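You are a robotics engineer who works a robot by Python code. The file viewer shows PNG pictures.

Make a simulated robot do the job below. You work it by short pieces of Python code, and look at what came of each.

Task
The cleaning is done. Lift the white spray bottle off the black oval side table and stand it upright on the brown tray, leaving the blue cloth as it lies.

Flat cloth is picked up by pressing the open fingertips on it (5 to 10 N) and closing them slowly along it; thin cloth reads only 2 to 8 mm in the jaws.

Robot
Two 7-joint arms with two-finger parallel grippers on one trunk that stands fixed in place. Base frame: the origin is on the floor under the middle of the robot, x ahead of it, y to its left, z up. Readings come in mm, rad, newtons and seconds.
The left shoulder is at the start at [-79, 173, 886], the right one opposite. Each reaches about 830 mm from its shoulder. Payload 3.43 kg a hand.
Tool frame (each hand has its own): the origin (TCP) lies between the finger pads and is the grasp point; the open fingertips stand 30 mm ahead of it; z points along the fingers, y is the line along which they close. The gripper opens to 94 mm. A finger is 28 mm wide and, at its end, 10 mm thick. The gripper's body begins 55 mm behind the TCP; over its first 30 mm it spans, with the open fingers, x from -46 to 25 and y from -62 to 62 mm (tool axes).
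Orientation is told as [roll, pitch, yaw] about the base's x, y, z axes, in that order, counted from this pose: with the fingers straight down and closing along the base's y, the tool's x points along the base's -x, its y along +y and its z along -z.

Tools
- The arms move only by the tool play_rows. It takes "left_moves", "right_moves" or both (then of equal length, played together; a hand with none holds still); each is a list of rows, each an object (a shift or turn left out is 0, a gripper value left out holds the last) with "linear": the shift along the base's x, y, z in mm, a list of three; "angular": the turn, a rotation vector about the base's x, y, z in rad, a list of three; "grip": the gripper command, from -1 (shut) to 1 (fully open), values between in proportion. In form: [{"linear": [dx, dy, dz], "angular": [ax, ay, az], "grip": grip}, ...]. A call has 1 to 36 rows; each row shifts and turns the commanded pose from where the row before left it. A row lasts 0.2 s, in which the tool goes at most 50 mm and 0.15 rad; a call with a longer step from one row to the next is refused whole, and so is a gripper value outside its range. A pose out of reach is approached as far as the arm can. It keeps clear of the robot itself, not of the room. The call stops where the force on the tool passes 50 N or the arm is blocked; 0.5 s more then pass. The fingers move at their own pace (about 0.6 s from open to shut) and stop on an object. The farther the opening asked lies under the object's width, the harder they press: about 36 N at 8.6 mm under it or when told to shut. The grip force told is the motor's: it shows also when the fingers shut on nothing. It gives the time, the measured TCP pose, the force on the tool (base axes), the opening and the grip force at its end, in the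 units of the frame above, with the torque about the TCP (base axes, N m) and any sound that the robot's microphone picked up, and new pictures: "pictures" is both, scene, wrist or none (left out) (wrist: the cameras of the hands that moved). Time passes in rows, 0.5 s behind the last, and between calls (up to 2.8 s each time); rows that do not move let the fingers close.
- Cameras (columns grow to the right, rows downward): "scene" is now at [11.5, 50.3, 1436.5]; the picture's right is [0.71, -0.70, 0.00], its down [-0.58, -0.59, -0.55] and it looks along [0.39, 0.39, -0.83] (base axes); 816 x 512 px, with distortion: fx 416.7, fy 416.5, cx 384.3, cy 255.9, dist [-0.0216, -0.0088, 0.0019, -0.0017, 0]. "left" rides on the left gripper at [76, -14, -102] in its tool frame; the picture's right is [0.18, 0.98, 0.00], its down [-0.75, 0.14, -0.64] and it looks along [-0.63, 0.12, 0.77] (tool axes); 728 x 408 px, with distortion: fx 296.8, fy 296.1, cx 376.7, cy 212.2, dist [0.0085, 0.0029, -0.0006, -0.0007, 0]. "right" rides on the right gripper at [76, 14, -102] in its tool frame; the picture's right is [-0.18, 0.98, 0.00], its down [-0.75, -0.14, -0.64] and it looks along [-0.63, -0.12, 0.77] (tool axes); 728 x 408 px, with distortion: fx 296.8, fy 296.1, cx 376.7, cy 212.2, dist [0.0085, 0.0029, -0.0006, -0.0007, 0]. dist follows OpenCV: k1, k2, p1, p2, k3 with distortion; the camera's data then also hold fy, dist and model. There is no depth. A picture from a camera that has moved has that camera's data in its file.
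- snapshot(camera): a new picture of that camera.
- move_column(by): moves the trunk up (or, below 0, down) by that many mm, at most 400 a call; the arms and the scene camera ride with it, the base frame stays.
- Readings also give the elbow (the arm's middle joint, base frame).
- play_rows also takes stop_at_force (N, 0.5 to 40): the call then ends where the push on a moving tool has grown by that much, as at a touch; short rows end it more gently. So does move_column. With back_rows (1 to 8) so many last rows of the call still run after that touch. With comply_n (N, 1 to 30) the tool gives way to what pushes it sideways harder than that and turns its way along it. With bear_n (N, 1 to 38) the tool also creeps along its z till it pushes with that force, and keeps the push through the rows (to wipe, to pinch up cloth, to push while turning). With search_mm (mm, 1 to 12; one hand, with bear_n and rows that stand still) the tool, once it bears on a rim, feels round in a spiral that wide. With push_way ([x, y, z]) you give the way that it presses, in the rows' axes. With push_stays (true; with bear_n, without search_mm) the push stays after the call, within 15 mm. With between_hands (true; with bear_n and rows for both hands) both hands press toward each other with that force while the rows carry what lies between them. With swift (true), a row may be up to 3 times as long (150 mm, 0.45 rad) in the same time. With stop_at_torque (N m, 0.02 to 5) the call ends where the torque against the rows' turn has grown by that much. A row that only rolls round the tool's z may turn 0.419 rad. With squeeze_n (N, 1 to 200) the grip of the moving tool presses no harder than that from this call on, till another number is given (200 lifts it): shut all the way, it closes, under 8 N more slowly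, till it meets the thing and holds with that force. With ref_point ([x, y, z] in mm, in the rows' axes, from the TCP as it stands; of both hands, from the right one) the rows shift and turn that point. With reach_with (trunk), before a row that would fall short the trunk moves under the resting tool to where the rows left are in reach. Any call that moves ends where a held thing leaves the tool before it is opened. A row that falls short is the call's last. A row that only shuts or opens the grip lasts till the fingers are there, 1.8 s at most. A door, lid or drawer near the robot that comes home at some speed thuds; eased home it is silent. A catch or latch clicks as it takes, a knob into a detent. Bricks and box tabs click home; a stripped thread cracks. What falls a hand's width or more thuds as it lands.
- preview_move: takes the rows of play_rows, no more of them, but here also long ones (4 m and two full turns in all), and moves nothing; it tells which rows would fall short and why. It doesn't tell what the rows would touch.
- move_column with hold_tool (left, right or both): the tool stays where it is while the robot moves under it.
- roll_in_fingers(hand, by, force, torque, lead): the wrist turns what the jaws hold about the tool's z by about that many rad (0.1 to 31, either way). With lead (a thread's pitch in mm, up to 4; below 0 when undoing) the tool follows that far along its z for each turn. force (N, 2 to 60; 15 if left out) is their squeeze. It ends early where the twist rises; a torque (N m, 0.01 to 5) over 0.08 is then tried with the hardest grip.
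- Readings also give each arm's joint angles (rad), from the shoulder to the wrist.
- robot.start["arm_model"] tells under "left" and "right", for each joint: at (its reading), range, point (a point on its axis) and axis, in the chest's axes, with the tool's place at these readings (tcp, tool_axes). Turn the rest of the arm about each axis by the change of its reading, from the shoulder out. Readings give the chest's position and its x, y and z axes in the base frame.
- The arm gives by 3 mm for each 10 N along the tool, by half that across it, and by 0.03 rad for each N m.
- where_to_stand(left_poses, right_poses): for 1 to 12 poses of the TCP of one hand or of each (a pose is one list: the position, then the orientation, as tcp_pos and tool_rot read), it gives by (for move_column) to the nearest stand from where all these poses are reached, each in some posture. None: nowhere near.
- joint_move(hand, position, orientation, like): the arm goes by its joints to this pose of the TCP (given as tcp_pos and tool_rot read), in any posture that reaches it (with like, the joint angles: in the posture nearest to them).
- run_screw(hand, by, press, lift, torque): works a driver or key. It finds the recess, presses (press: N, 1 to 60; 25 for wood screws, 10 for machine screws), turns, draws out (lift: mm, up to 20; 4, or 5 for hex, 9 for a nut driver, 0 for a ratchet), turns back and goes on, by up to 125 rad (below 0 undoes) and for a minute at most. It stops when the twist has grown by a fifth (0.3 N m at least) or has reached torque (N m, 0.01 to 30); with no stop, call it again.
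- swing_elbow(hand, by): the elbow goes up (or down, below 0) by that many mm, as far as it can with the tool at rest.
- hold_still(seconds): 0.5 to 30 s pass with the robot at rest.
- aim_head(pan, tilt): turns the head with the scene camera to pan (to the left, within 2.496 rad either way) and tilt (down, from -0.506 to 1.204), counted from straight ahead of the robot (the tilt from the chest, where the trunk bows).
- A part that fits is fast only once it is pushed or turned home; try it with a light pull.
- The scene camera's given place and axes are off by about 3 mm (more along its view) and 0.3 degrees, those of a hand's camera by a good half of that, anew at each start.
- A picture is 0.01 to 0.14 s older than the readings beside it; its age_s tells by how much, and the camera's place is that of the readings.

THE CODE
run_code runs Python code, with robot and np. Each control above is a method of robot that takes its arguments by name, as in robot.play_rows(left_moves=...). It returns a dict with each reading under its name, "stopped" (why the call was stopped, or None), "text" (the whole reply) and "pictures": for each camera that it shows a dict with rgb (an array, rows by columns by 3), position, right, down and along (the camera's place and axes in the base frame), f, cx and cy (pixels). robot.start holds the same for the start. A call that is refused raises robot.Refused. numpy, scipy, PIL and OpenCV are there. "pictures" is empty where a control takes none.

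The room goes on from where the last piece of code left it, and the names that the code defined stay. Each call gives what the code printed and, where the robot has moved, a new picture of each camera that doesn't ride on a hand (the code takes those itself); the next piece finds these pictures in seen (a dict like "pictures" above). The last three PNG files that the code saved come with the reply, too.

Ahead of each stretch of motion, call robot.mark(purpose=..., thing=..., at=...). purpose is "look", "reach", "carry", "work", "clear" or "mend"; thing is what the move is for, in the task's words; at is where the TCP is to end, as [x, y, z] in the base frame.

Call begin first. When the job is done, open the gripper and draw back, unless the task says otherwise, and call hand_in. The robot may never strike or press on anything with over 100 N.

Request:
begin()

```text
The code runs in /workdir/runs/start0.
time_s: 0.0
left_tcp_pos: [368.1, 455.6, 881.3]
left_tool_rot: [0.0, 0.0, 0.0]
left_ft_force: [-0.1, -0.7, -0.5]
left_moment: [-0.02, 0.01, -0.02]
left_grip_width: 94.0
left_gripper_force: 0.1
left_joint angles: [0.328, 0.342, -0.105, 1.11, -0.197, 1.367, -0.447]
left_elbow: [100.3, 320.5, 1112.0]
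right_tcp_pos: [359.4, 56.1, 902.5]
right_tool_rot: [-0.002, -0.001, -0.001]
right_ft_force: [0.1, 0.3, -0.2]
right_moment: [-0.02, -0.02, -0.02]
right_grip_width: 94.0
right_gripper_force: 0.1
right_joint angles: [-0.744, 0.574, -0.087, 1.267, -0.356, 1.374, 0.717]
right_elbow: [127.7, -133.7, 1133.1]
trunk travel left (down, up): [-161.0, 174.0]
chest position: [-108.0, 0.4, 891.4]
chest axes: [[0.9807, 0.0004, -0.1955], [-0.0004, 1.0, 0.0], [0.1955, 0.0001, 0.9807]]
head pan, tilt: [0.792, 0.984]
at 0 s; pictures: scene
```

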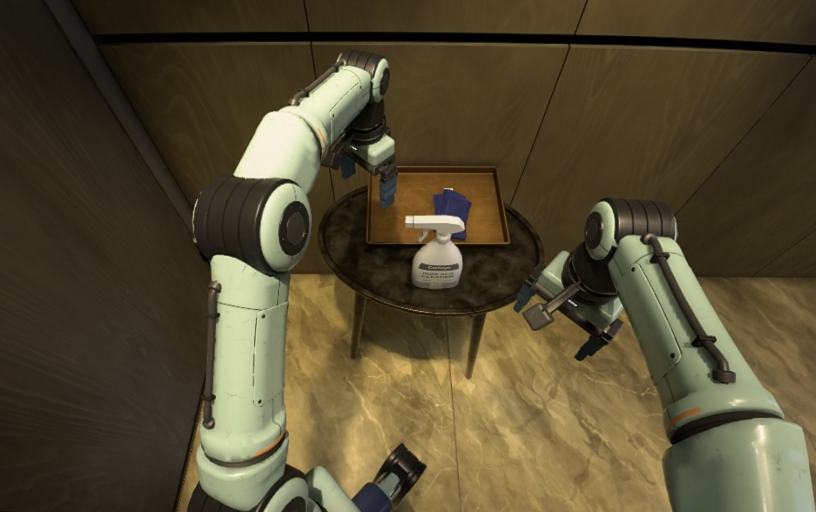

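```python
from PIL import Image
import cv2
print(robot.start.keys())
P={}
for c in ['scene','left','right']:
    r=robot.snapshot(camera=c)
    P[c]=r['pictures'][c]
    print(c,{k:(v if k!='rgb' else v.shape) for k,v in P[c].items()})
im=Image.fromarray(P['scene']['rgb']).crop((300,140,560,340)).resize((1300,1000),Image.BICUBIC); im.save('s.png')
Image.fromarray(P['left']['rgb']).resize((1456,816),Image.BICUBIC).save('l.png')
Image.fromarray(P['right']['rgb']).resize((1456,816),Image.BICUBIC).save('r.png')
print(robot.start['arm_model'])
```

```text
dict_keys(['stopped', 'text', 'time_s', 'left_tcp_pos', 'left_tool_rot', 'left_ft_force', 'left_moment', 'left_grip_width', 'left_gripper_force', 'left_joint angles', 'left_elbow', 'right_tcp_pos', 'right_tool_rot', 'right_ft_force', 'right_moment', 'right_grip_width', 'right_gripper_force', 'right_joint angles', 'right_elbow', 'trunk travel left (down, up)', 'chest position', 'chest axes', 'head pan, tilt', 'pictures', 'arm_model'])
scene {'position': array([  11.5,   50.3, 1436.5]), 'right': array([ 0.7126, -0.7015,  0.    ]), 'down': array([-0.5846, -0.5939, -0.5527]), 'along': array([ 0.3878,  0.3939, -0.8334]), 'f': 416.7, 'cx': 384.3, 'cy': 255.9, 'fy': 416.5, 'dist': array([-0.0216, -0.0088,  0.0019, -0.0017,  0.    ]), 'model': 'radial', 'age_s': 0.046, 'rgb': (512, 816, 3)}
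left {'position': array([290.5, 440.1, 983.4]), 'right': array([-1.861e-01,  9.826e-01, -1.000e-04]), 'down': array([0.7529, 0.1426, 0.6425]), 'along': array([ 0.6312,  0.1195, -0.7663]), 'f': 296.8, 'cx': 376.7, 'cy': 212.2, 'fy': 296.1, 'dist': array([ 0.0085,  0.0029, -0.0006, -0.0007,  0.    ]), 'model': 'radial', 'age_s': 0.051, 'rgb': (408, 728, 3)}
right {'position': array([ 281.8,   69.8, 1005.3]), 'right': array([ 1.817e-01,  9.833e-01, -4.000e-04]), 'down': array([ 0.7542, -0.1391,  0.6417]), 'along': array([ 0.6309, -0.1169, -0.7669]), 'f': 296.8, 'cx': 376.7, 'cy': 212.2, 'fy': 296.1, 'dist': array([ 0.0085,  0.0029, -0.0006, -0.0007,  0.    ]), 'model': 'radial', 'age_s': 0.045, 'rgb': (408, 728, 3)}
{'left': {'at': [0.32725, 0.34174, -0.10559, 1.10916, -0.19792, 1.36712, -0.44715], 'range': [[-2.25147, 2.25147], [-1.46608, 2.05949], [-2.56563, 2.56563], [0.03491, 2.56563], [-2.86234, 2.86234], [-2.00713, 2.00713], [-3.00197, 3.00197]], 'point': [[30.0, 119.2, -148.5], [30.0, 173.4, 0.0], [60.7, 214.5, 82.0], [162.6, 319.5, 257.4], [245.4, 369.2, 289.1], [428.6, 455.0, 283.9], [442.3, 455.0, 215.2]], 'axis': [[0.0, 0.3429, 0.9394], [-0.3214, 0.8895, -0.3247], [-0.3174, -0.4243, -0.8481], [-0.4137, 0.8667, -0.2788], [-0.9054, -0.4238, 0.0257], [-0.4244, 0.9015, -0.0846], [-0.1956, 0.0, 0.9807]], 'slides': [False, False, False, False, False, False, False], 'tcp': [468.7, 455.0, 82.8], 'tool_axes': [[-0.9807, -0.0004, -0.1956], [-0.0004, 1.0, 0.0], [0.1956, 0.0, -0.9807]]}, 'right': {'at': [-0.74351, 0.57439, -0.08639, 1.26781, -0.35552, 1.3734, 0.71733], 'range': [[-2.25147, 2.25147], [-1.46608, 2.05949], [-2.56563, 2.56563], [0.03491, 2.56563], [-2.86234, 2.86234], [-2.00713, 2.00713], [-3.00197, 3.00197]], 'point': [[30.0, -119.2, -148.5], [30.0, -173.4, 0.0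], [68.7, -167.9, 88.5], [182.9, -131.6, 283.0], [261.9, -75.2, 313.0], [416.3, 55.4, 303.3], [430.0, 55.4, 234.6]], 'axis': [[0.0, 0.3429, -0.9394], [-0.6769, 0.6915, 0.2524], [0.3999, 0.0575, 0.9148], [-0.621, 0.7511, 0.2242], [0.7628, 0.6449, -0.0479], [-0.645, 0.7533, -0.1285], [0.1956, 0.0001, -0.9807]], 'slides': [False, False, False, False, False, False, False], 'tcp': [456.4, 55.4, 102.3], 'tool_axes': [[-0.9807, -0.0004, -0.1956], [-0.0004, 1.0, 0.0], [0.1956, 0.0001, -0.9807]]}}
at 0 s; pictures: s.png, l.png, r.png
```

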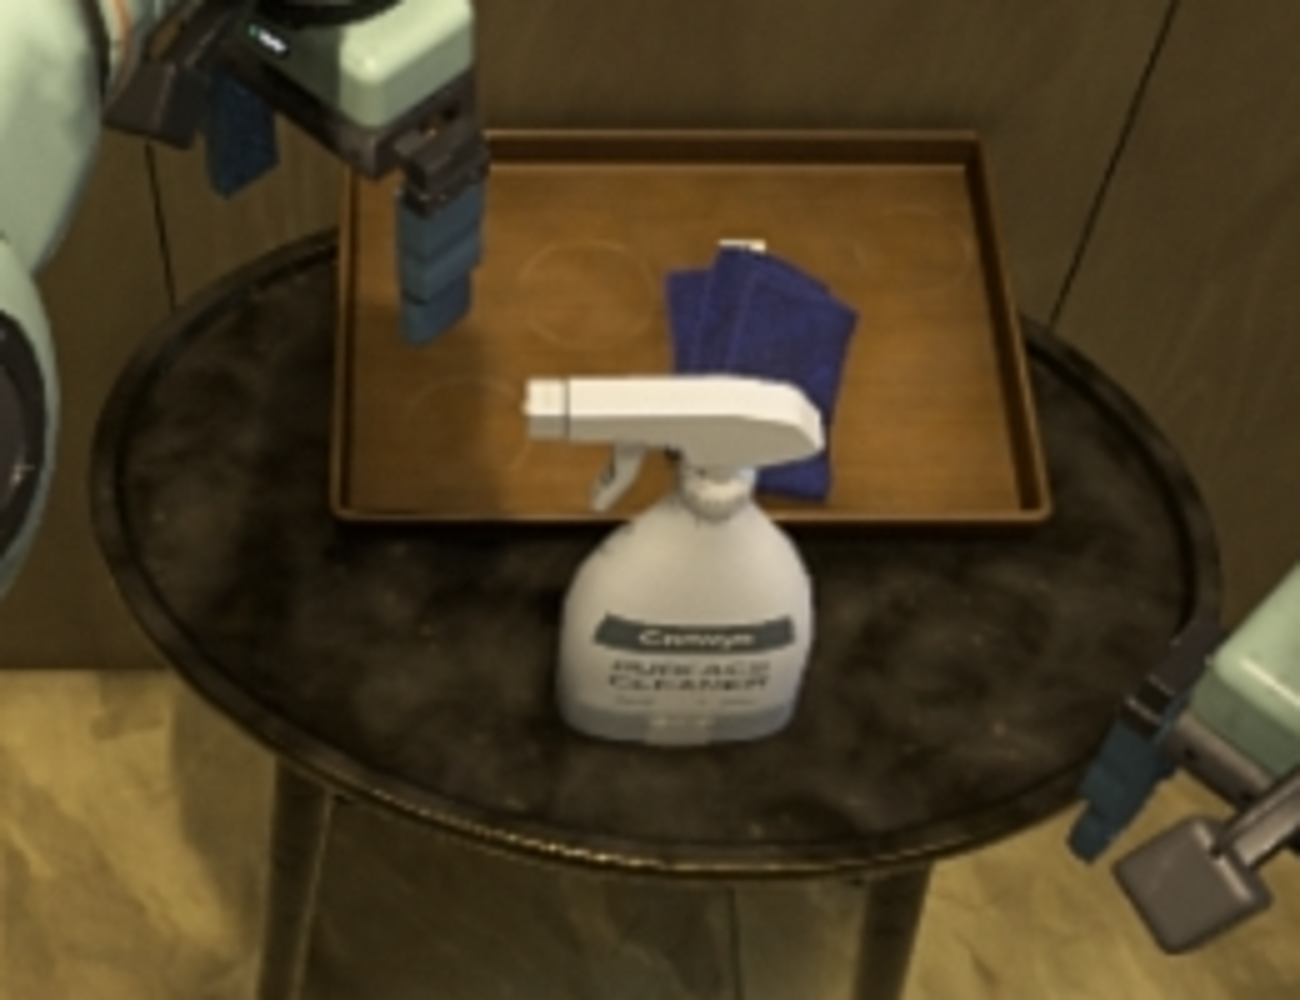

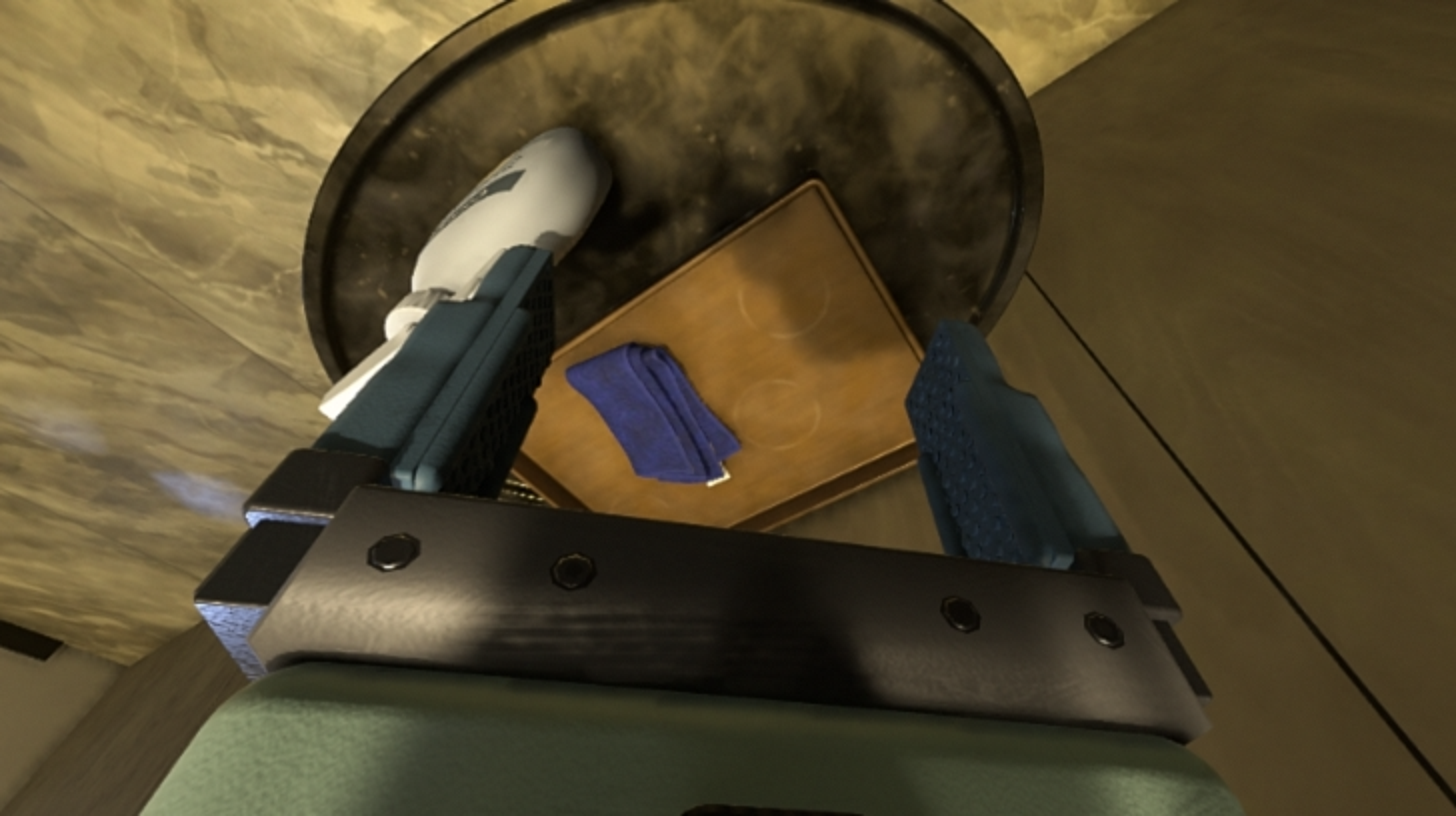

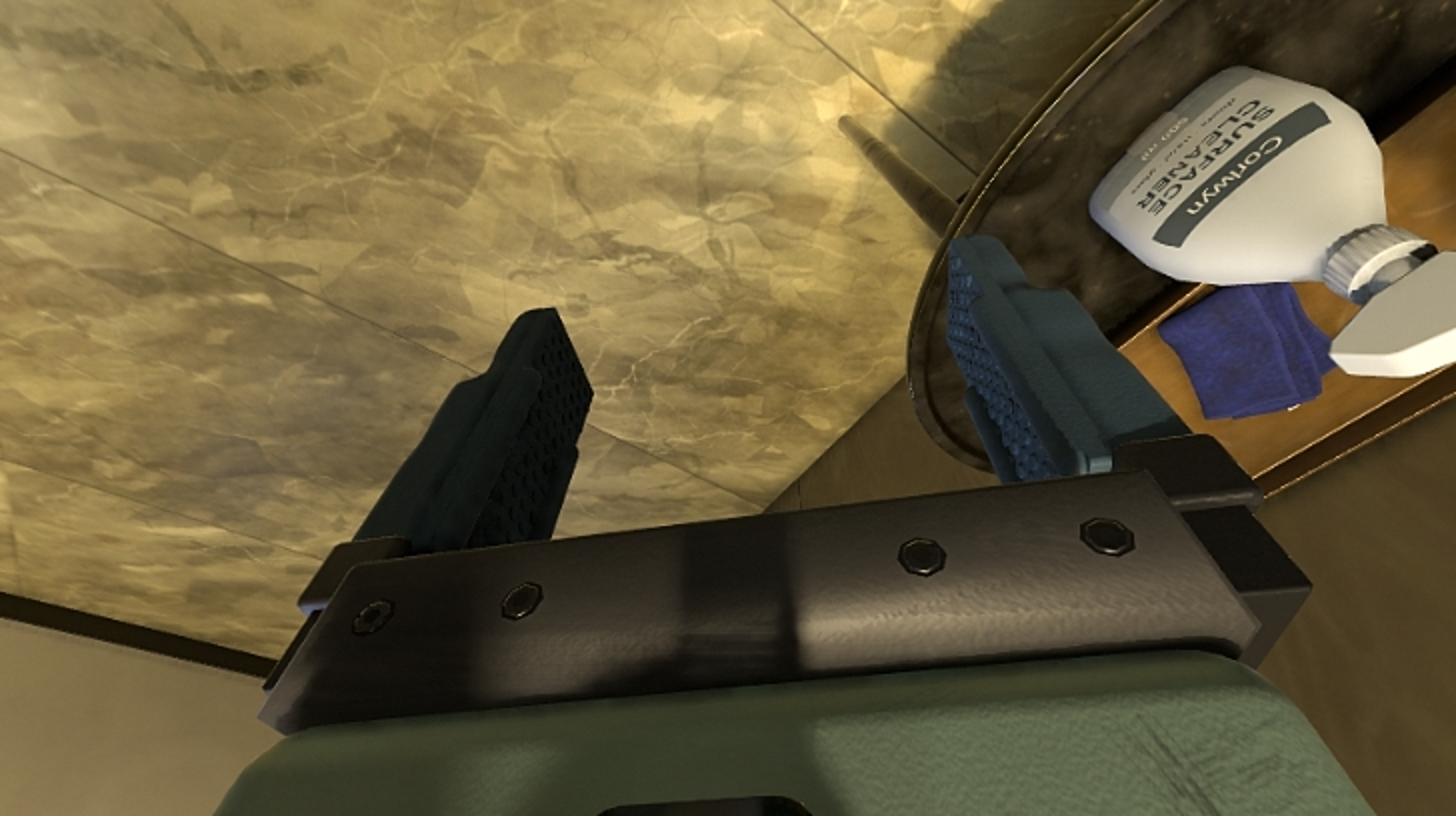

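```python
def ray(p,u,v):
    K=np.array([[p['f'],0,p['cx']],[0,p['fy'],p['cy']],[0,0,1]])
    x,y=cv2.undistortPoints(np.array([[[u,v]]],float),K,np.array(p['dist']))[0,0]
    d=p['right']*x+p['down']*y+p['along']; return np.array(p['position']),d/np.linalg.norm(d)
def proj(p,X):
    X=np.atleast_2d(np.array(X,float))-p['position']
    c=np.stack([X@p['right'],X@p['down'],X@p['along']],1)
    K=np.array([[p['f'],0,p['cx']],[0,p['fy'],p['cy']],[0,0,1]])
    return cv2.projectPoints(c,np.zeros(3),np.zeros(3),K,np.array(p['dist']))[0][:,0]
def tri(rs):
    A=sum(np.eye(3)-np.outer(d,d) for o,d in rs); b=sum((np.eye(3)-np.outer(d,d))@o for o,d in rs)
    X=np.linalg.solve(A,b); return X.round(1),[round(float(np.linalg.norm(np.cross(X-o,d))),1) for o,d in rs]
def onz(r,z):
    o,d=r; return (o+d*(z-o[2])/d[2]).round(1)
S=lambda u,v: ray(P['scene'],300+(u+.5)/5-.5,140+(v+.5)/5-.5)
L=lambda u,v: ray(P['left'],(u+.5)/2-.5,(v+.5)/2-.5)
R=lambda u,v: ray(P['right'],(u+.5)/2-.5,(v+.5)/2-.5)
print('tray FL',tri([S(335,518),L(817,180)]))
print('cloth FR',tri([S(828,499),L(567,373),R(1159,327)]))
print('cloth BR',tri([S(858,314),L(636,474),R(1205,418)]))
print('cloth BL',tri([S(667,272),L(741,446)]))
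print('tag',tri([S(765,242),L(709,485)]))
print('band L',tri([S(602,630),L(520,180),R(1322,113)]))
print('band R',tri([S(792,630),R(1167,243)]))
print('head back',tri([S(822,440),R(1332,355)]))
Image.fromarray(P['right']['rgb']).crop((520,10,728,230)).resize((1040,1100),Image.BICUBIC).save('r.png')
Image.fromarray(P['left']['rgb']).crop((140,40,380,260)).resize((1200,1100),Image.BICUBIC).save('l.png')
Image.fromarray(P['scene']['rgb']).crop((390,200,490,300)).resize((1000,1000),Image.BICUBIC).save('s.png')
```

```text
tray FL (array([399.8, 502.8, 598.5]), [3.1, 3.1])
cloth FR (array([584.9, 343.8, 590.4]), [0.5, 2.9, 2.7])
cloth BR (array([687.7, 406.1, 594. ]), [1.9, 1.4, 2.1])
cloth BL (array([628.9, 493. , 604.7]), [0.8, 0.8])
tag (array([687.3, 473.2, 599. ]), [0.9, 0.9])
band L (array([408.7, 341.2, 667.8]), [1.6, 2.4, 0.8])
band R (array([466.8, 283. , 666.8]), [0.1, 0.1])
head back (array([476.2, 298. , 779.3]), [1.1, 1.1])
at 0 s; pictures: r.png, l.png, s.png
```

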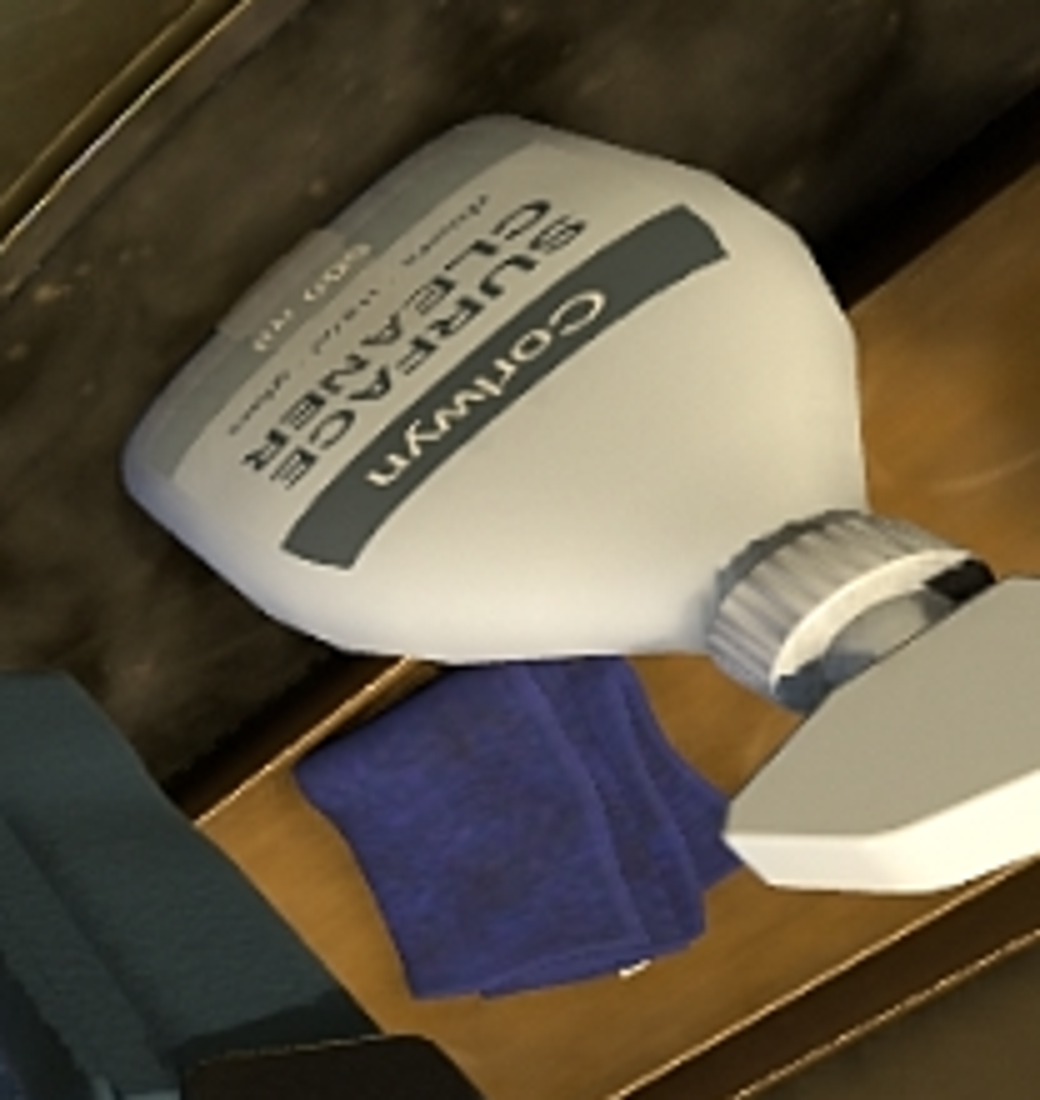

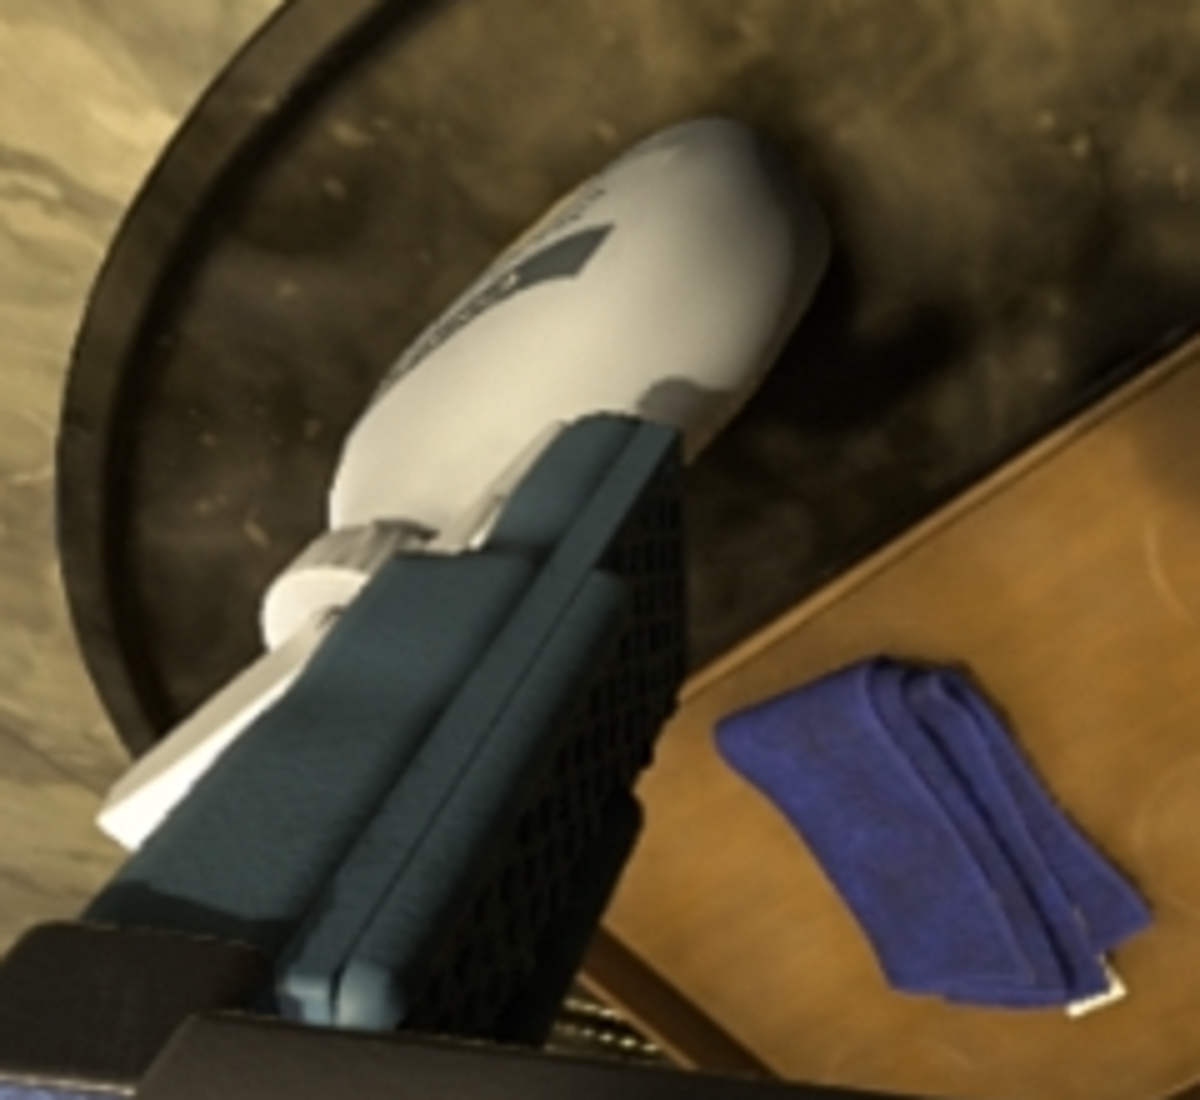

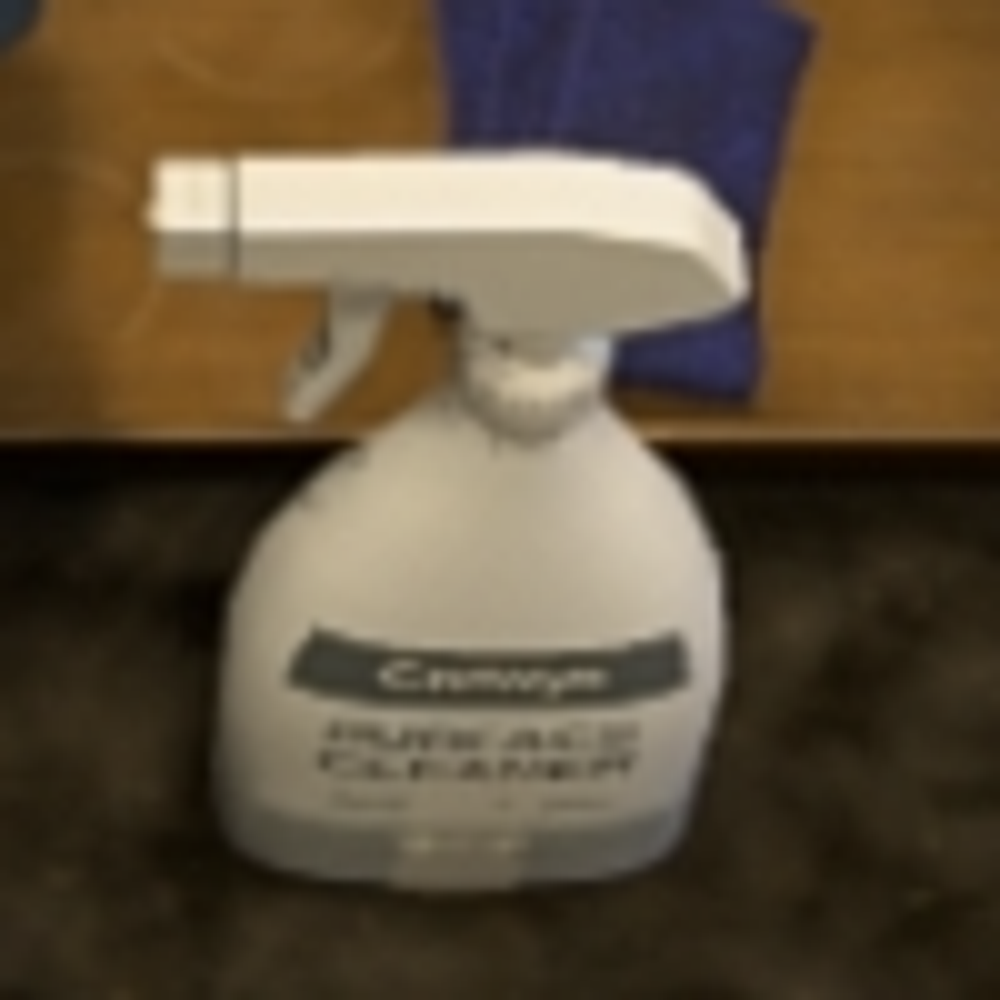

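```python
S2=lambda u,v: ray(P['scene'],390+(u+.5)/10-.5,200+(v+.5)/10-.5)
R2=lambda u,v: ray(P['right'],520+(u+.5)/5-.5,10+(v+.5)/5-.5)
L2=lambda u,v: ray(P['left'],140+(u+.5)/5-.5,40+(v+.5)/5-.5)
a=np.array([1,-1,0])/2**.5; b=np.array([1,1,0])/2**.5
def ab(X): return np.array([X@a,X@b,X[2]]).round(1)
def T(n,rs):
    X,e=tri(rs); print(n,X,e,'ab',ab(X)); return X
T('band TL',[S2(315,628),R2(727,257),L2(578,277)])
T('band BL',[S2(288,683),R2(688,204),L2(614,225)])
T('band TR',[S2(680,632),R2(350,569)])
T('band BR',[S2(690,685),R2(281,547)])
T('head back near',[S2(742,295),R2(724,833),L2(97,822)])
T('head corner2 near',[S2(688,255),R2(868,838)])
T('collar top ctr',[S2(538,345),R2(885,630),L2(325,615)])
for z in [790,800,810]:
    print(z,[ab(onz(S2(*q),z)) for q in [(160,160),(160,232),(560,153),(560,232),(680,175)]])
for z in [570,580,590]:
    print('base',z,ab(onz(S2(460,890),z)),ab(onz(R2(265,280),z)),ab(onz(R2(125,460),z)),ab(onz(R2(490,115),z)),ab(onz(L2(720,120),z)),ab(onz(L2(828,240),z)))
T('base label L',[S2(392,888),R2(320,228)])
T('base label R',[S2(520,890),R2(217,332)])
for z in [598,605,612]:
    print('rim',z,[ab(onz(S(*q),z)) for q in [(335,518),(1050,518),(978,132),(500,132)]],ab(onz(L(817,180),z)))
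for z in [580,588]:
    print('floor',z,[ab(onz(S(*q),z)) for q in [(350,510),(1022,510),(965,168),(500,166)]])
    print('cloth',z,[ab(onz(L2(*q),z+8)) for q in [(718,730),(880,657),(965,668),(1155,915),(1125,990),(895,990)]])
T('ring',[S(588,293),L(777,413)])
```

```text
band TL [410.7 340.1 678.1] [1.7, 1.3, 2.5] ab [ 49.9 530.9 678.1]
band BL [405.4 342.  660.2] [1.5, 1.3, 2.7] ab [ 44.8 528.5 660.2]
band TR [466.8 286.  674.7] [0.1, 0.1] ab [127.8 532.3 674.7]
band BR [469.7 281.8 654. ] [0.4, 0.4] ab [132.9 531.4 654. ]
head back near [471.  292.2 786.8] [2.1, 3.5, 4.8] ab [126.4 539.7 786.8]
head corner2 near [464.8 304.  794.4] [0.9, 0.9] ab [113.7 543.6 794.4]
collar top ctr [445.9 321.6 763.3] [1.1, 0.8, 0.8] ab [ 87.9 542.7 763.3]
790 [array([ 10.8, 569.3, 790. ]), array([ 10.4, 551. , 790. ]), array([ 90.7, 571.8, 790. ]), array([ 89.2, 551.8, 790. ]), array([114.2, 566.5, 790. ])]
800 [array([ 10.2, 561.2, 800. ]), array([  9.8, 543.3, 800. ]), array([ 88.9, 563.6, 800. ]), array([ 87.4, 543.9, 800. ]), array([112. , 558.3, 800. ])]
810 [array([  9.5, 553. , 810. ]), array([  9.2, 535.4, 810. ]), array([ 87. , 555.4, 810. ]), array([ 85.6, 536.1, 810. ]), array([109.7, 550.3, 810. ])]
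base 570 [ 90.5 526.4 570. ] [ 88.2 526.2 570. ] [138.9 537.  570. ] [ 34.6 537.6 570. ] [ 47.9 531.4 570. ] [ 45.5 568.5 570. ]
base 580 [ 89.1 520.9 580. ] [ 89.6 519.8 580. ] [139.2 530.3 580. ] [ 37.3 531.  580. ] [ 44.2 531.  580. ] [ 41.9 567.2 580. ]
base 590 [ 87.8 515.3 590. ] [ 91.  513.4 590. ] [139.4 523.8 590. ] [ 39.8 524.3 590. ] [ 40.4 530.6 590. ] [ 38.3 566.  590. ]
base label L [422.5 318.3 574.8] [0.3, 0.3] ab [ 73.7 523.8 574.8]
base label R [443.3 296.5 576.3] [0.2, 0.2] ab [103.8 523.1 576.3]
rim 598 [array([-75.7, 637.1, 598. ]), array([277.9, 640.2, 598. ]), array([280.2, 908.3, 598. ]), array([  9.1, 905.2, 598. ])] [-69.9 639.7 598. ]
rim 605 [array([-75.3, 632.1, 605. ]), array([275.3, 635.2, 605. ]), array([277.6, 901.1, 605. ]), array([  8.8, 898. , 605. ])] [-70.6 637.4 605. ]
rim 612 [array([-74.9, 627.1, 612. ]), array([272.8, 630.2, 612. ]), array([275.1, 893.9, 612. ]), array([  8.6, 890.7, 612. ])] [-71.2 635.2 612. ]
floor 580 [array([-69.3, 654.8, 580. ]), array([271. , 657.8, 580. ]), array([275.2, 897.9, 580. ]), array([  9.5, 896.4, 580. ])]
cloth 580 [array([174. , 659.1, 588. ]), array([112.2, 667.7, 588. ]), array([ 93. , 685.7, 588. ]), array([103.7, 804.5, 588. ]), array([134.7, 829.2, 588. ]), array([205.8, 780.7, 588. ])]
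floor 588 [array([-68.9, 649.1, 588. ]), array([268.1, 652.1, 588. ]), array([272.4, 889.8, 588. ]), array([  9.2, 888.4, 588. ])]
cloth 588 [array([168.4, 656.3, 596. ]), array([107.8, 664.8, 596. ]), array([ 89. , 682.3, 596. ]), array([ 99.5, 798.7, 596. ]), array([129.8, 822.8, 596. ]), array([199.5, 775.3, 596. ])]
ring [594.1 517.3 596. ] [0.7, 0.7] ab [ 54.3 785.9 596. ]
at 0 s; pictures: none, as the robot has not moved
```

```python
from scipy.spatial.transform import Rotation as Rot
def W(A,B,z): return A*a+B*b+np.array([0,0,z])
def RR(rpy): return Rot.from_euler('xyz',rpy)
p0=np.array(robot.start['left_tcp_pos'])
for tilt,yaw2,B in [(0,-45,700),(0,0,720),(25,30,730),(30,30,730),(30,45,735),(35,35,740)]:
    g=W(82,549,800); og=[0,-np.radians(tilt),-np.pi/4]
    t=W(10,B,806); ot=[0,-np.radians(tilt),np.radians(yaw2)]
    r=robot.where_to_stand(left_poses=[list(g)+og,list(t+[0,0,50])+ot,list(t)+ot])
    print(tilt,yaw2,B,r['text'])
    rows=[{'linear':list(g+[0,0,60]-p0),'angular':list(RR(og).as_rotvec())},{'linear':[0,0,-60]},{'linear':[0,0,56]},{'linear':list(t+[0,0,50]-g-[0,0,56]),'angular':[0,0,ot[2]-og[2]]},{'linear':[0,0,-50]}]
    print('   ',robot.preview_move(left_moves=rows)['text'])
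def overlay(p,box,sc,polys,fn):
    im=np.array(Image.fromarray(p['rgb']).crop(box).resize(((box[2]-box[0])*sc,(box[3]-box[1])*sc),Image.BICUBIC))
    for pl in polys:
        q=(proj(p,pl)-box[:2]+.5)*sc-.5
        cv2.polylines(im,[q.round().astype(np.int32)],True,(255,0,0),1)
    Image.fromarray(im).save(fn)
th=np.linspace(0,2*np.pi,48)
def ell(A,B,z,ra,rb,n=2): return [W(A+ra*np.sign(np.cos(t))*abs(np.cos(t))**(2/n),B+rb*np.sign(np.sin(t))*abs(np.sin(t))**(2/n),z) for t in th]
polys=[ell(88,550,575,53,27,2.6),ell(88,550,758,16,16),ell(88,550,742,16,16),[W(9,540,804),W(88,540,804),W(88,560,804),W(9,560,804)]]
overlay(P['scene'],(390,200,490,300),10,polys,'s.png')
overlay(P['right'],(520,10,728,230),5,polys,'r.png')
overlay(P['left'],(140,40,380,260),5,polys,'l.png')
```

```text
0 -45 700 by: None
    left hand would fall short: row 4, 5 (row 4: the arm is stretched; short by 85.0 mm and 0.0 rad; no clear posture reaches the last pose from here; it does with the tool turned by [0.367, -0.367, 0.0] rad about the base axes; with reach_with the robot looks for a place from which the rows are in reach)
0 0 720 by: None
    left hand would fall short: row 4, 5 (row 4: the arm is stretched; short by 107.0 mm and 0.436 rad; no clear posture reaches the last pose from here; with reach_with the robot looks for a place from which the rows are in reach)
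25 30 730 by: None
    every row is in reach
30 30 730 by: 100.0
    every row is in reach
30 45 735 by: 100.0
    every row is in reach
35 35 740 by: 100.0
    every row is in reach
at 0 s; pictures: scene, s.png, r.png, l.png
```

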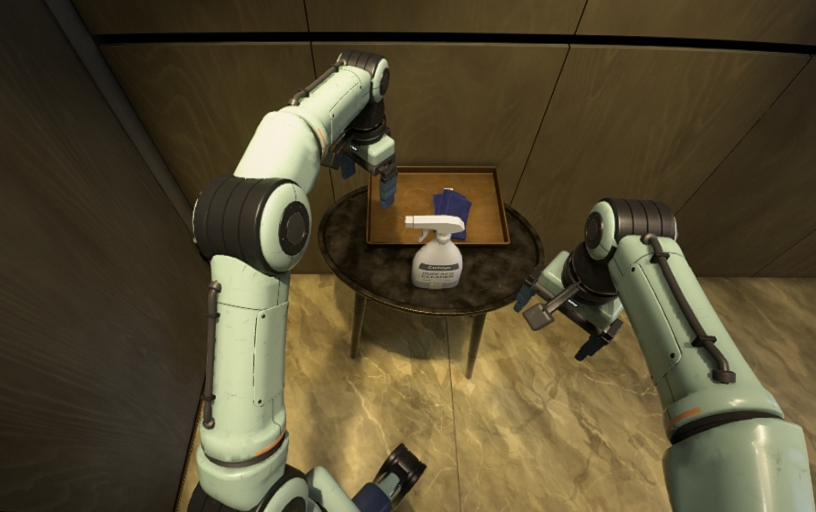

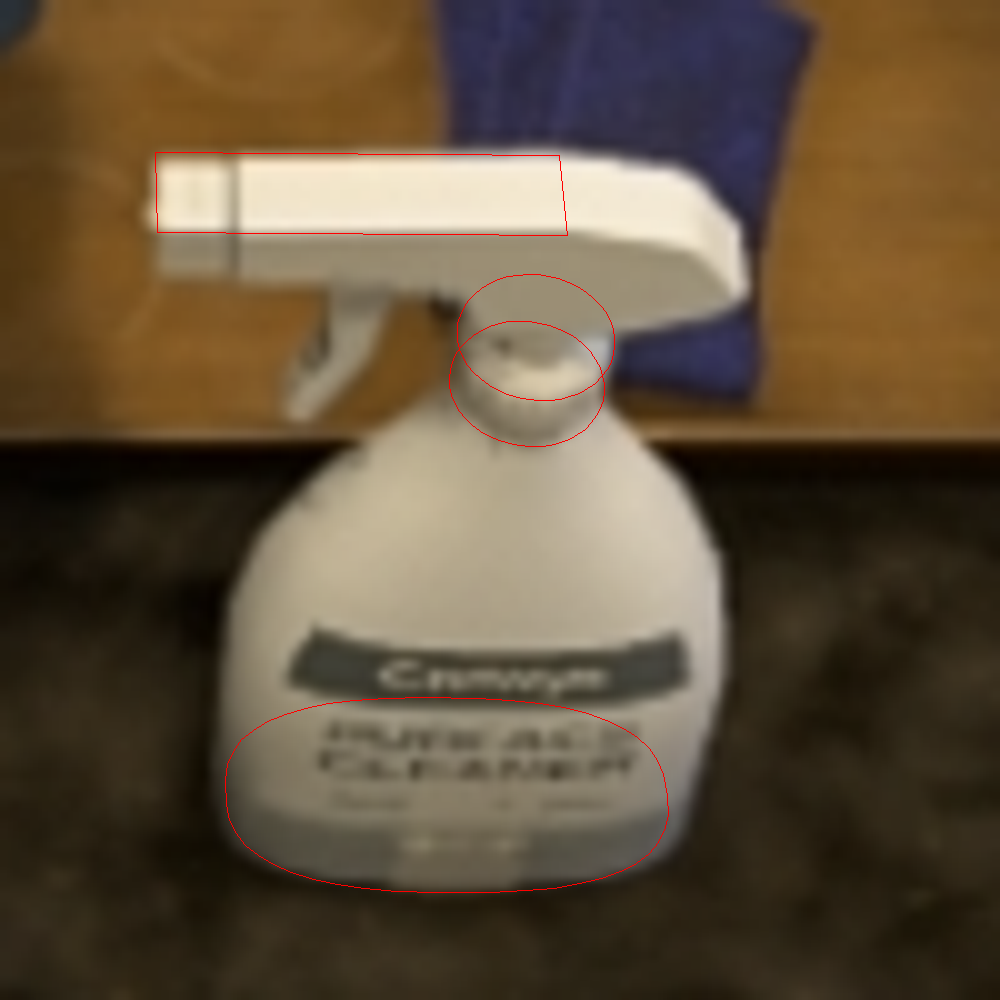

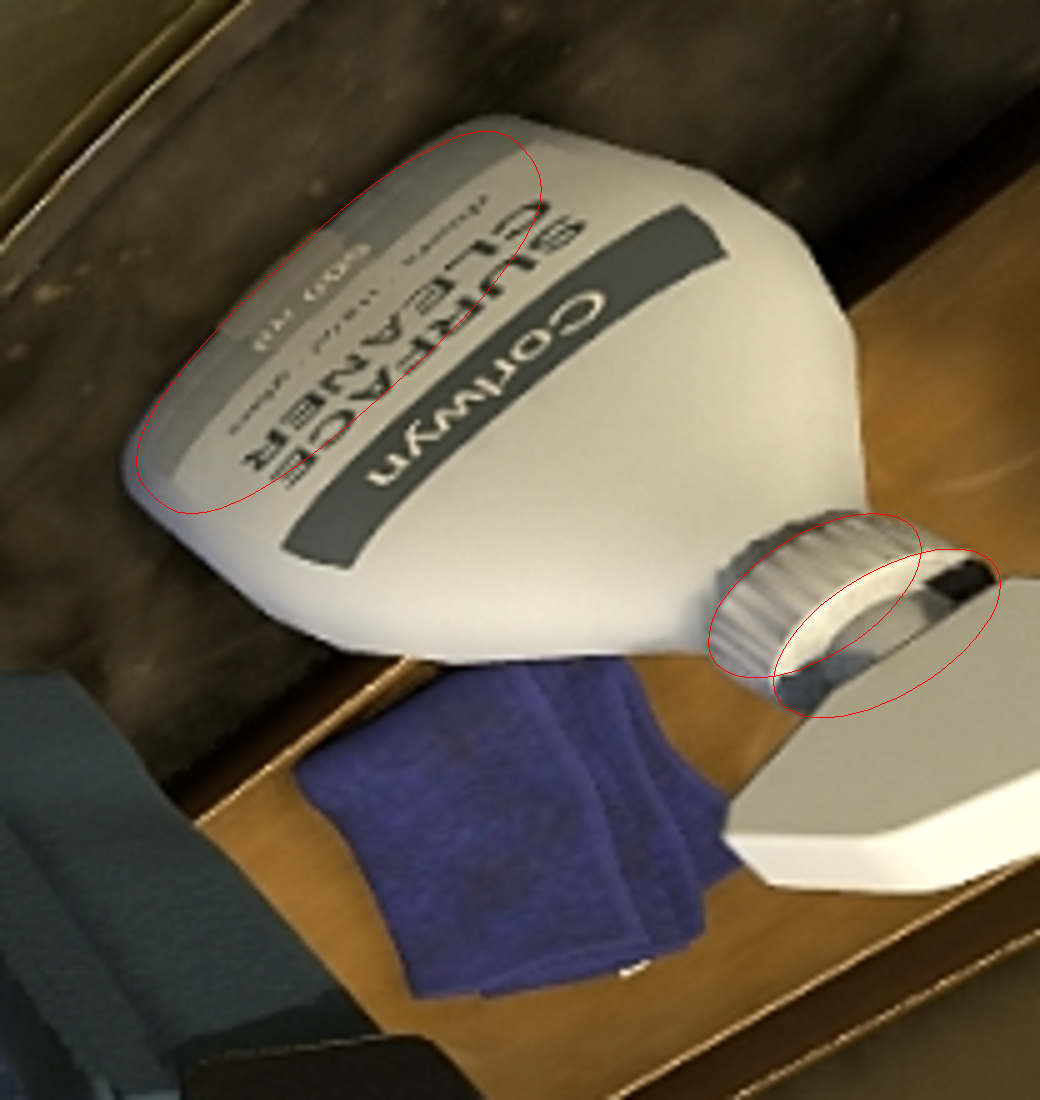

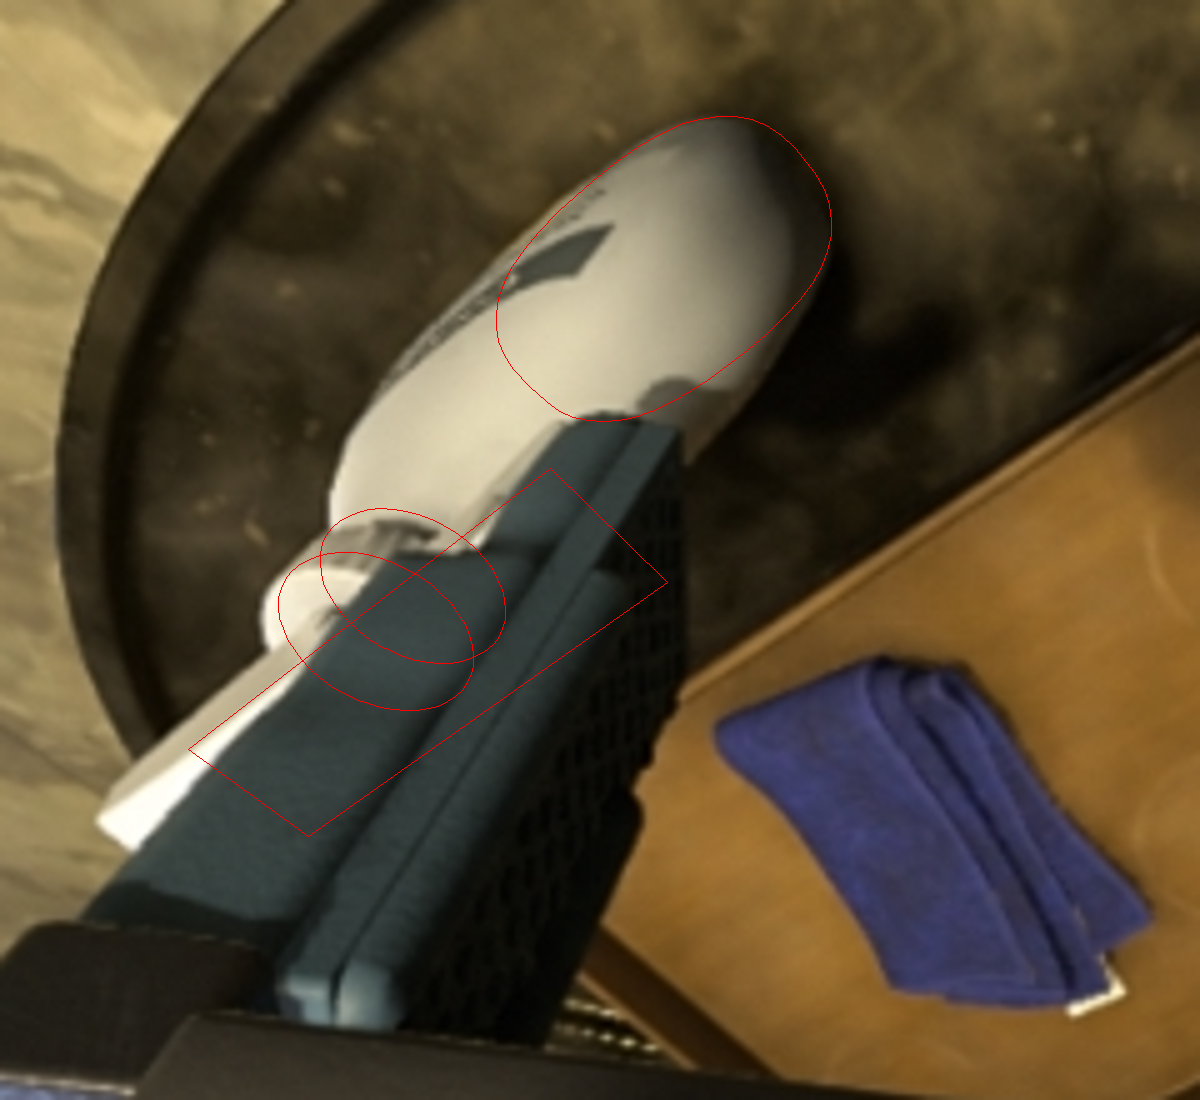

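```python
def ease(n):
    s=np.linspace(0,1,n+1); return s*s*(3-2*s)
def rows_from(ps,Rs,grips=None):
    out=[]
    for i in range(1,len(ps)):
        r={'linear':[float(v) for v in ps[i]-ps[i-1]],'angular':[float(v) for v in (Rs[i]*Rs[i-1].inv()).as_rotvec()]}
        if grips is not None: r['grip']=float(grips[i])
        out.append(r)
    return out
Rg=RR([0,-np.radians(30),np.radians(-44.3)])
zt=Rg.apply([0,0,-1])
g=W(83,549,797); pre=g-60*zt
s=ease(11)
ps=[p0+(pre-p0)*np.array([t,t,t**2.5]) for t in s]
Rs=[Rot.from_rotvec(Rg.as_rotvec()*t) for t in s]
rows=rows_from(ps,Rs,1-0.6*s)
print(robot.preview_move(left_moves=rows)['text'])
robot.mark(purpose='reach',thing='white spray bottle',at=[float(v) for v in g])
r=robot.play_rows(left_moves=rows,pictures='both'); print(r['text']); print(pre)
cmd=pre.copy()
Q=r['pictures']
overlay(Q['left'],(0,0,728,408),2,polys,'l.png')
```

```text
every row is in reach
time_s: 3.0
left_tcp_pos: [425.6, 349.6, 848.7]
left_tool_rot: [0.002, -0.524, -0.774]
left_ft_force: [0.2, -0.6, -0.3]
left_moment: [0.0, 0.0, -0.01]
left_grip_width: 64.8
left_gripper_force: 0.0
left_joint angles: [0.494, 0.286, 0.152, 1.424, 0.244, 0.948, -1.361]
left_elbow: [84.1, 326.1, 1120.5]
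right_tcp_pos: [359.4, 56.1, 902.5]
right_tool_rot: [-0.002, -0.001, -0.001]
right_ft_force: [0.3, 0.5, -0.2]
right_moment: [0.03, 0.01, 0.01]
right_grip_width: 94.0
right_gripper_force: 0.0
right_joint angles: [-0.744, 0.574, -0.086, 1.267, -0.356, 1.374, 0.717]
right_elbow: [129.0, -130.2, 1134.3]
left joints allow a turn about the tool's z of: [1.745, -4.538]
trunk travel left (down, up): [-161.0, 174.0]
chest position: [-108.0, 0.4, 891.4]
chest axes: [[0.9807, 0.0, -0.1955], [0.0, 1.0, 0.0], [0.1955, 0.0, 0.9807]]
head pan, tilt: [0.792, 0.984]
[425.4207037  350.4642186  848.96152423]
at 3 s; pictures: scene, l.png
```

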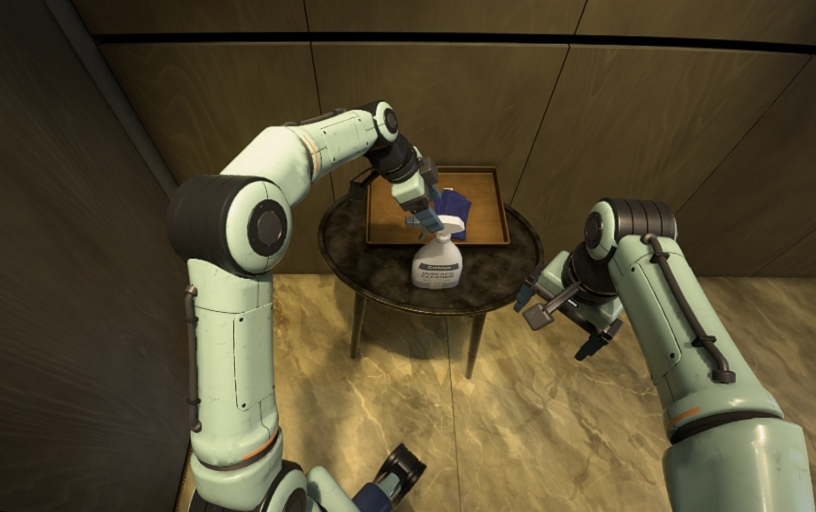

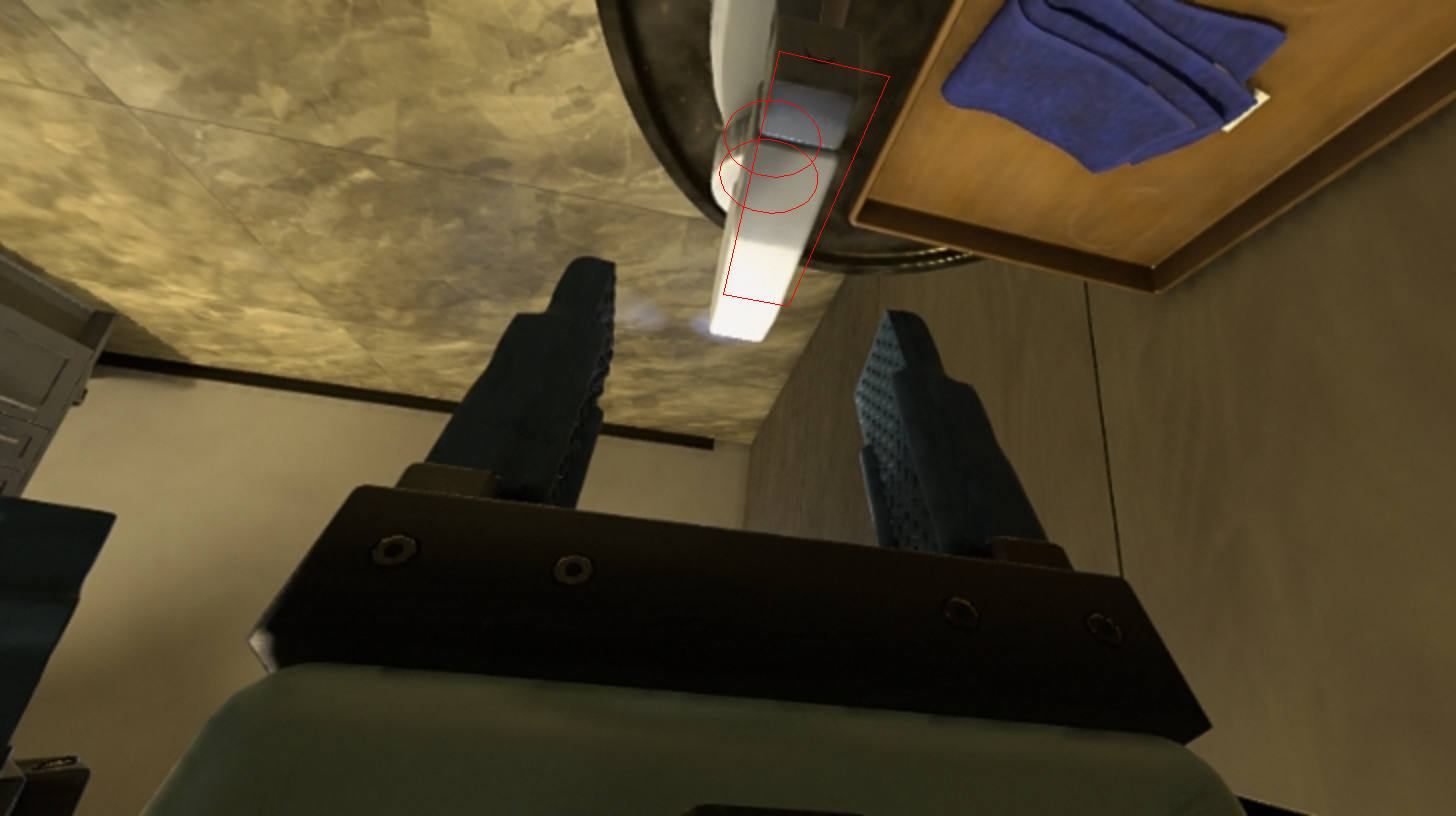

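```python
L3=lambda u,v: ray(Q['left'],(u+.5)/2-.5,(v+.5)/2-.5)
T('noz near',[S2(158,232),L3(775,82)]);T('noz far',[S2(158,160),L3(855,97)])
T('seam near',[S2(233,232),L3(762,135)]);T('seam far',[S2(233,160),L3(838,150)])
T('back near',[S2(688,255),R2(868,838),L3(711,331)])
T('tray FR',[S(1050,518),L3(851,222)]);T('tray BR',[S(978,132),L3(1160,292)])
T('tray floor BR',[S(965,168),L3(1152,266)])
T('cloth FR',[S(828,499),L3(942,95),R(1159,327)])
T('cloth BL',[S(667,272),L3(1286,35),L(741,446)])
for z in [802,806]:
    print([ab(onz(L3(*q),z)) for q in [(775,82),(855,97),(762,135),(838,150),(730,240),(805,250),(711,331),(765,341)]])
# finger tips check
tc=np.array(r['left_tcp_pos']);Rm=RR(r['left_tool_rot'])
for sy in(-1,1):
    print((proj(Q['left'],[tc+Rm.apply([x,sy*32.4,-30]) for x in(-14,-10,10,14)])+.5)*2)
```

```text
noz near [388.2 374.  807.9] [1.8, 1.8] ab [ 10.  539.  807.9]
noz far [398.3 384.9 809.7] [0.4, 0.4] ab [  9.5 553.8 809.7]
seam near [398.4 364.5 806.5] [1.1, 1.1] ab [ 24.  539.5 806.5]
seam far [409.6 375.8 807.4] [0.1, 0.1] ab [ 23.9 555.4 807.4]
back near [461.2 300.3 800.5] [2.1, 1.8, 1.9] ab [113.8 538.5 800.5]
tray FR [644.8 254.8 605.3] [1.0, 1.0] ab [275.8 636.1 605.3]
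tray BR [817.3 432.5 620. ] [1.4, 1.4] ab [272.1 883.7 620. ]
tray floor BR [808.7 429.9 600.6] [1.0, 1.0] ab [267.9 875.8 600.6]
cloth FR [582.2 342.  594.2] [0.1, 2.8, 2.7] ab [169.8 653.5 594.2]
cloth BL [628.3 492.4 605.2] [1.1, 0.9, 0.8] ab [ 96.1 792.5 605.2]
[array([ 16.8, 540.7, 802. ]), array([ 16.1, 556.1, 802. ]), array([ 29.3, 540.6, 802. ]), array([ 29.1, 556.8, 802. ]), array([ 64.9, 538.8, 802. ]), array([ 63.2, 558.6, 802. ]), array([114.8, 539.1, 802. ]), array([115.6, 558. , 802. ])]
[array([ 13.5, 540.3, 806. ]), array([ 12.9, 555.1, 806. ]), array([ 25.6, 540.2, 806. ]), array([ 25.3, 555.8, 806. ]), array([ 59.6, 538.5, 806. ]), array([ 58.1, 557.5, 806. ]), array([107.6, 538.7, 806. ]), array([108.3, 556.9, 806. ])]
[[633.2579575  249.71119598]
 [632.35840273 265.35346   ]
 [628.27372289 335.87029239]
 [627.53069265 348.61150197]]
[[895.01525441 295.25996979]
 [889.74563918 309.31401511]
 [865.86878097 373.00764681]
 [861.53338987 384.57491161]]
at 3 s; pictures: none, as the robot has not moved
```

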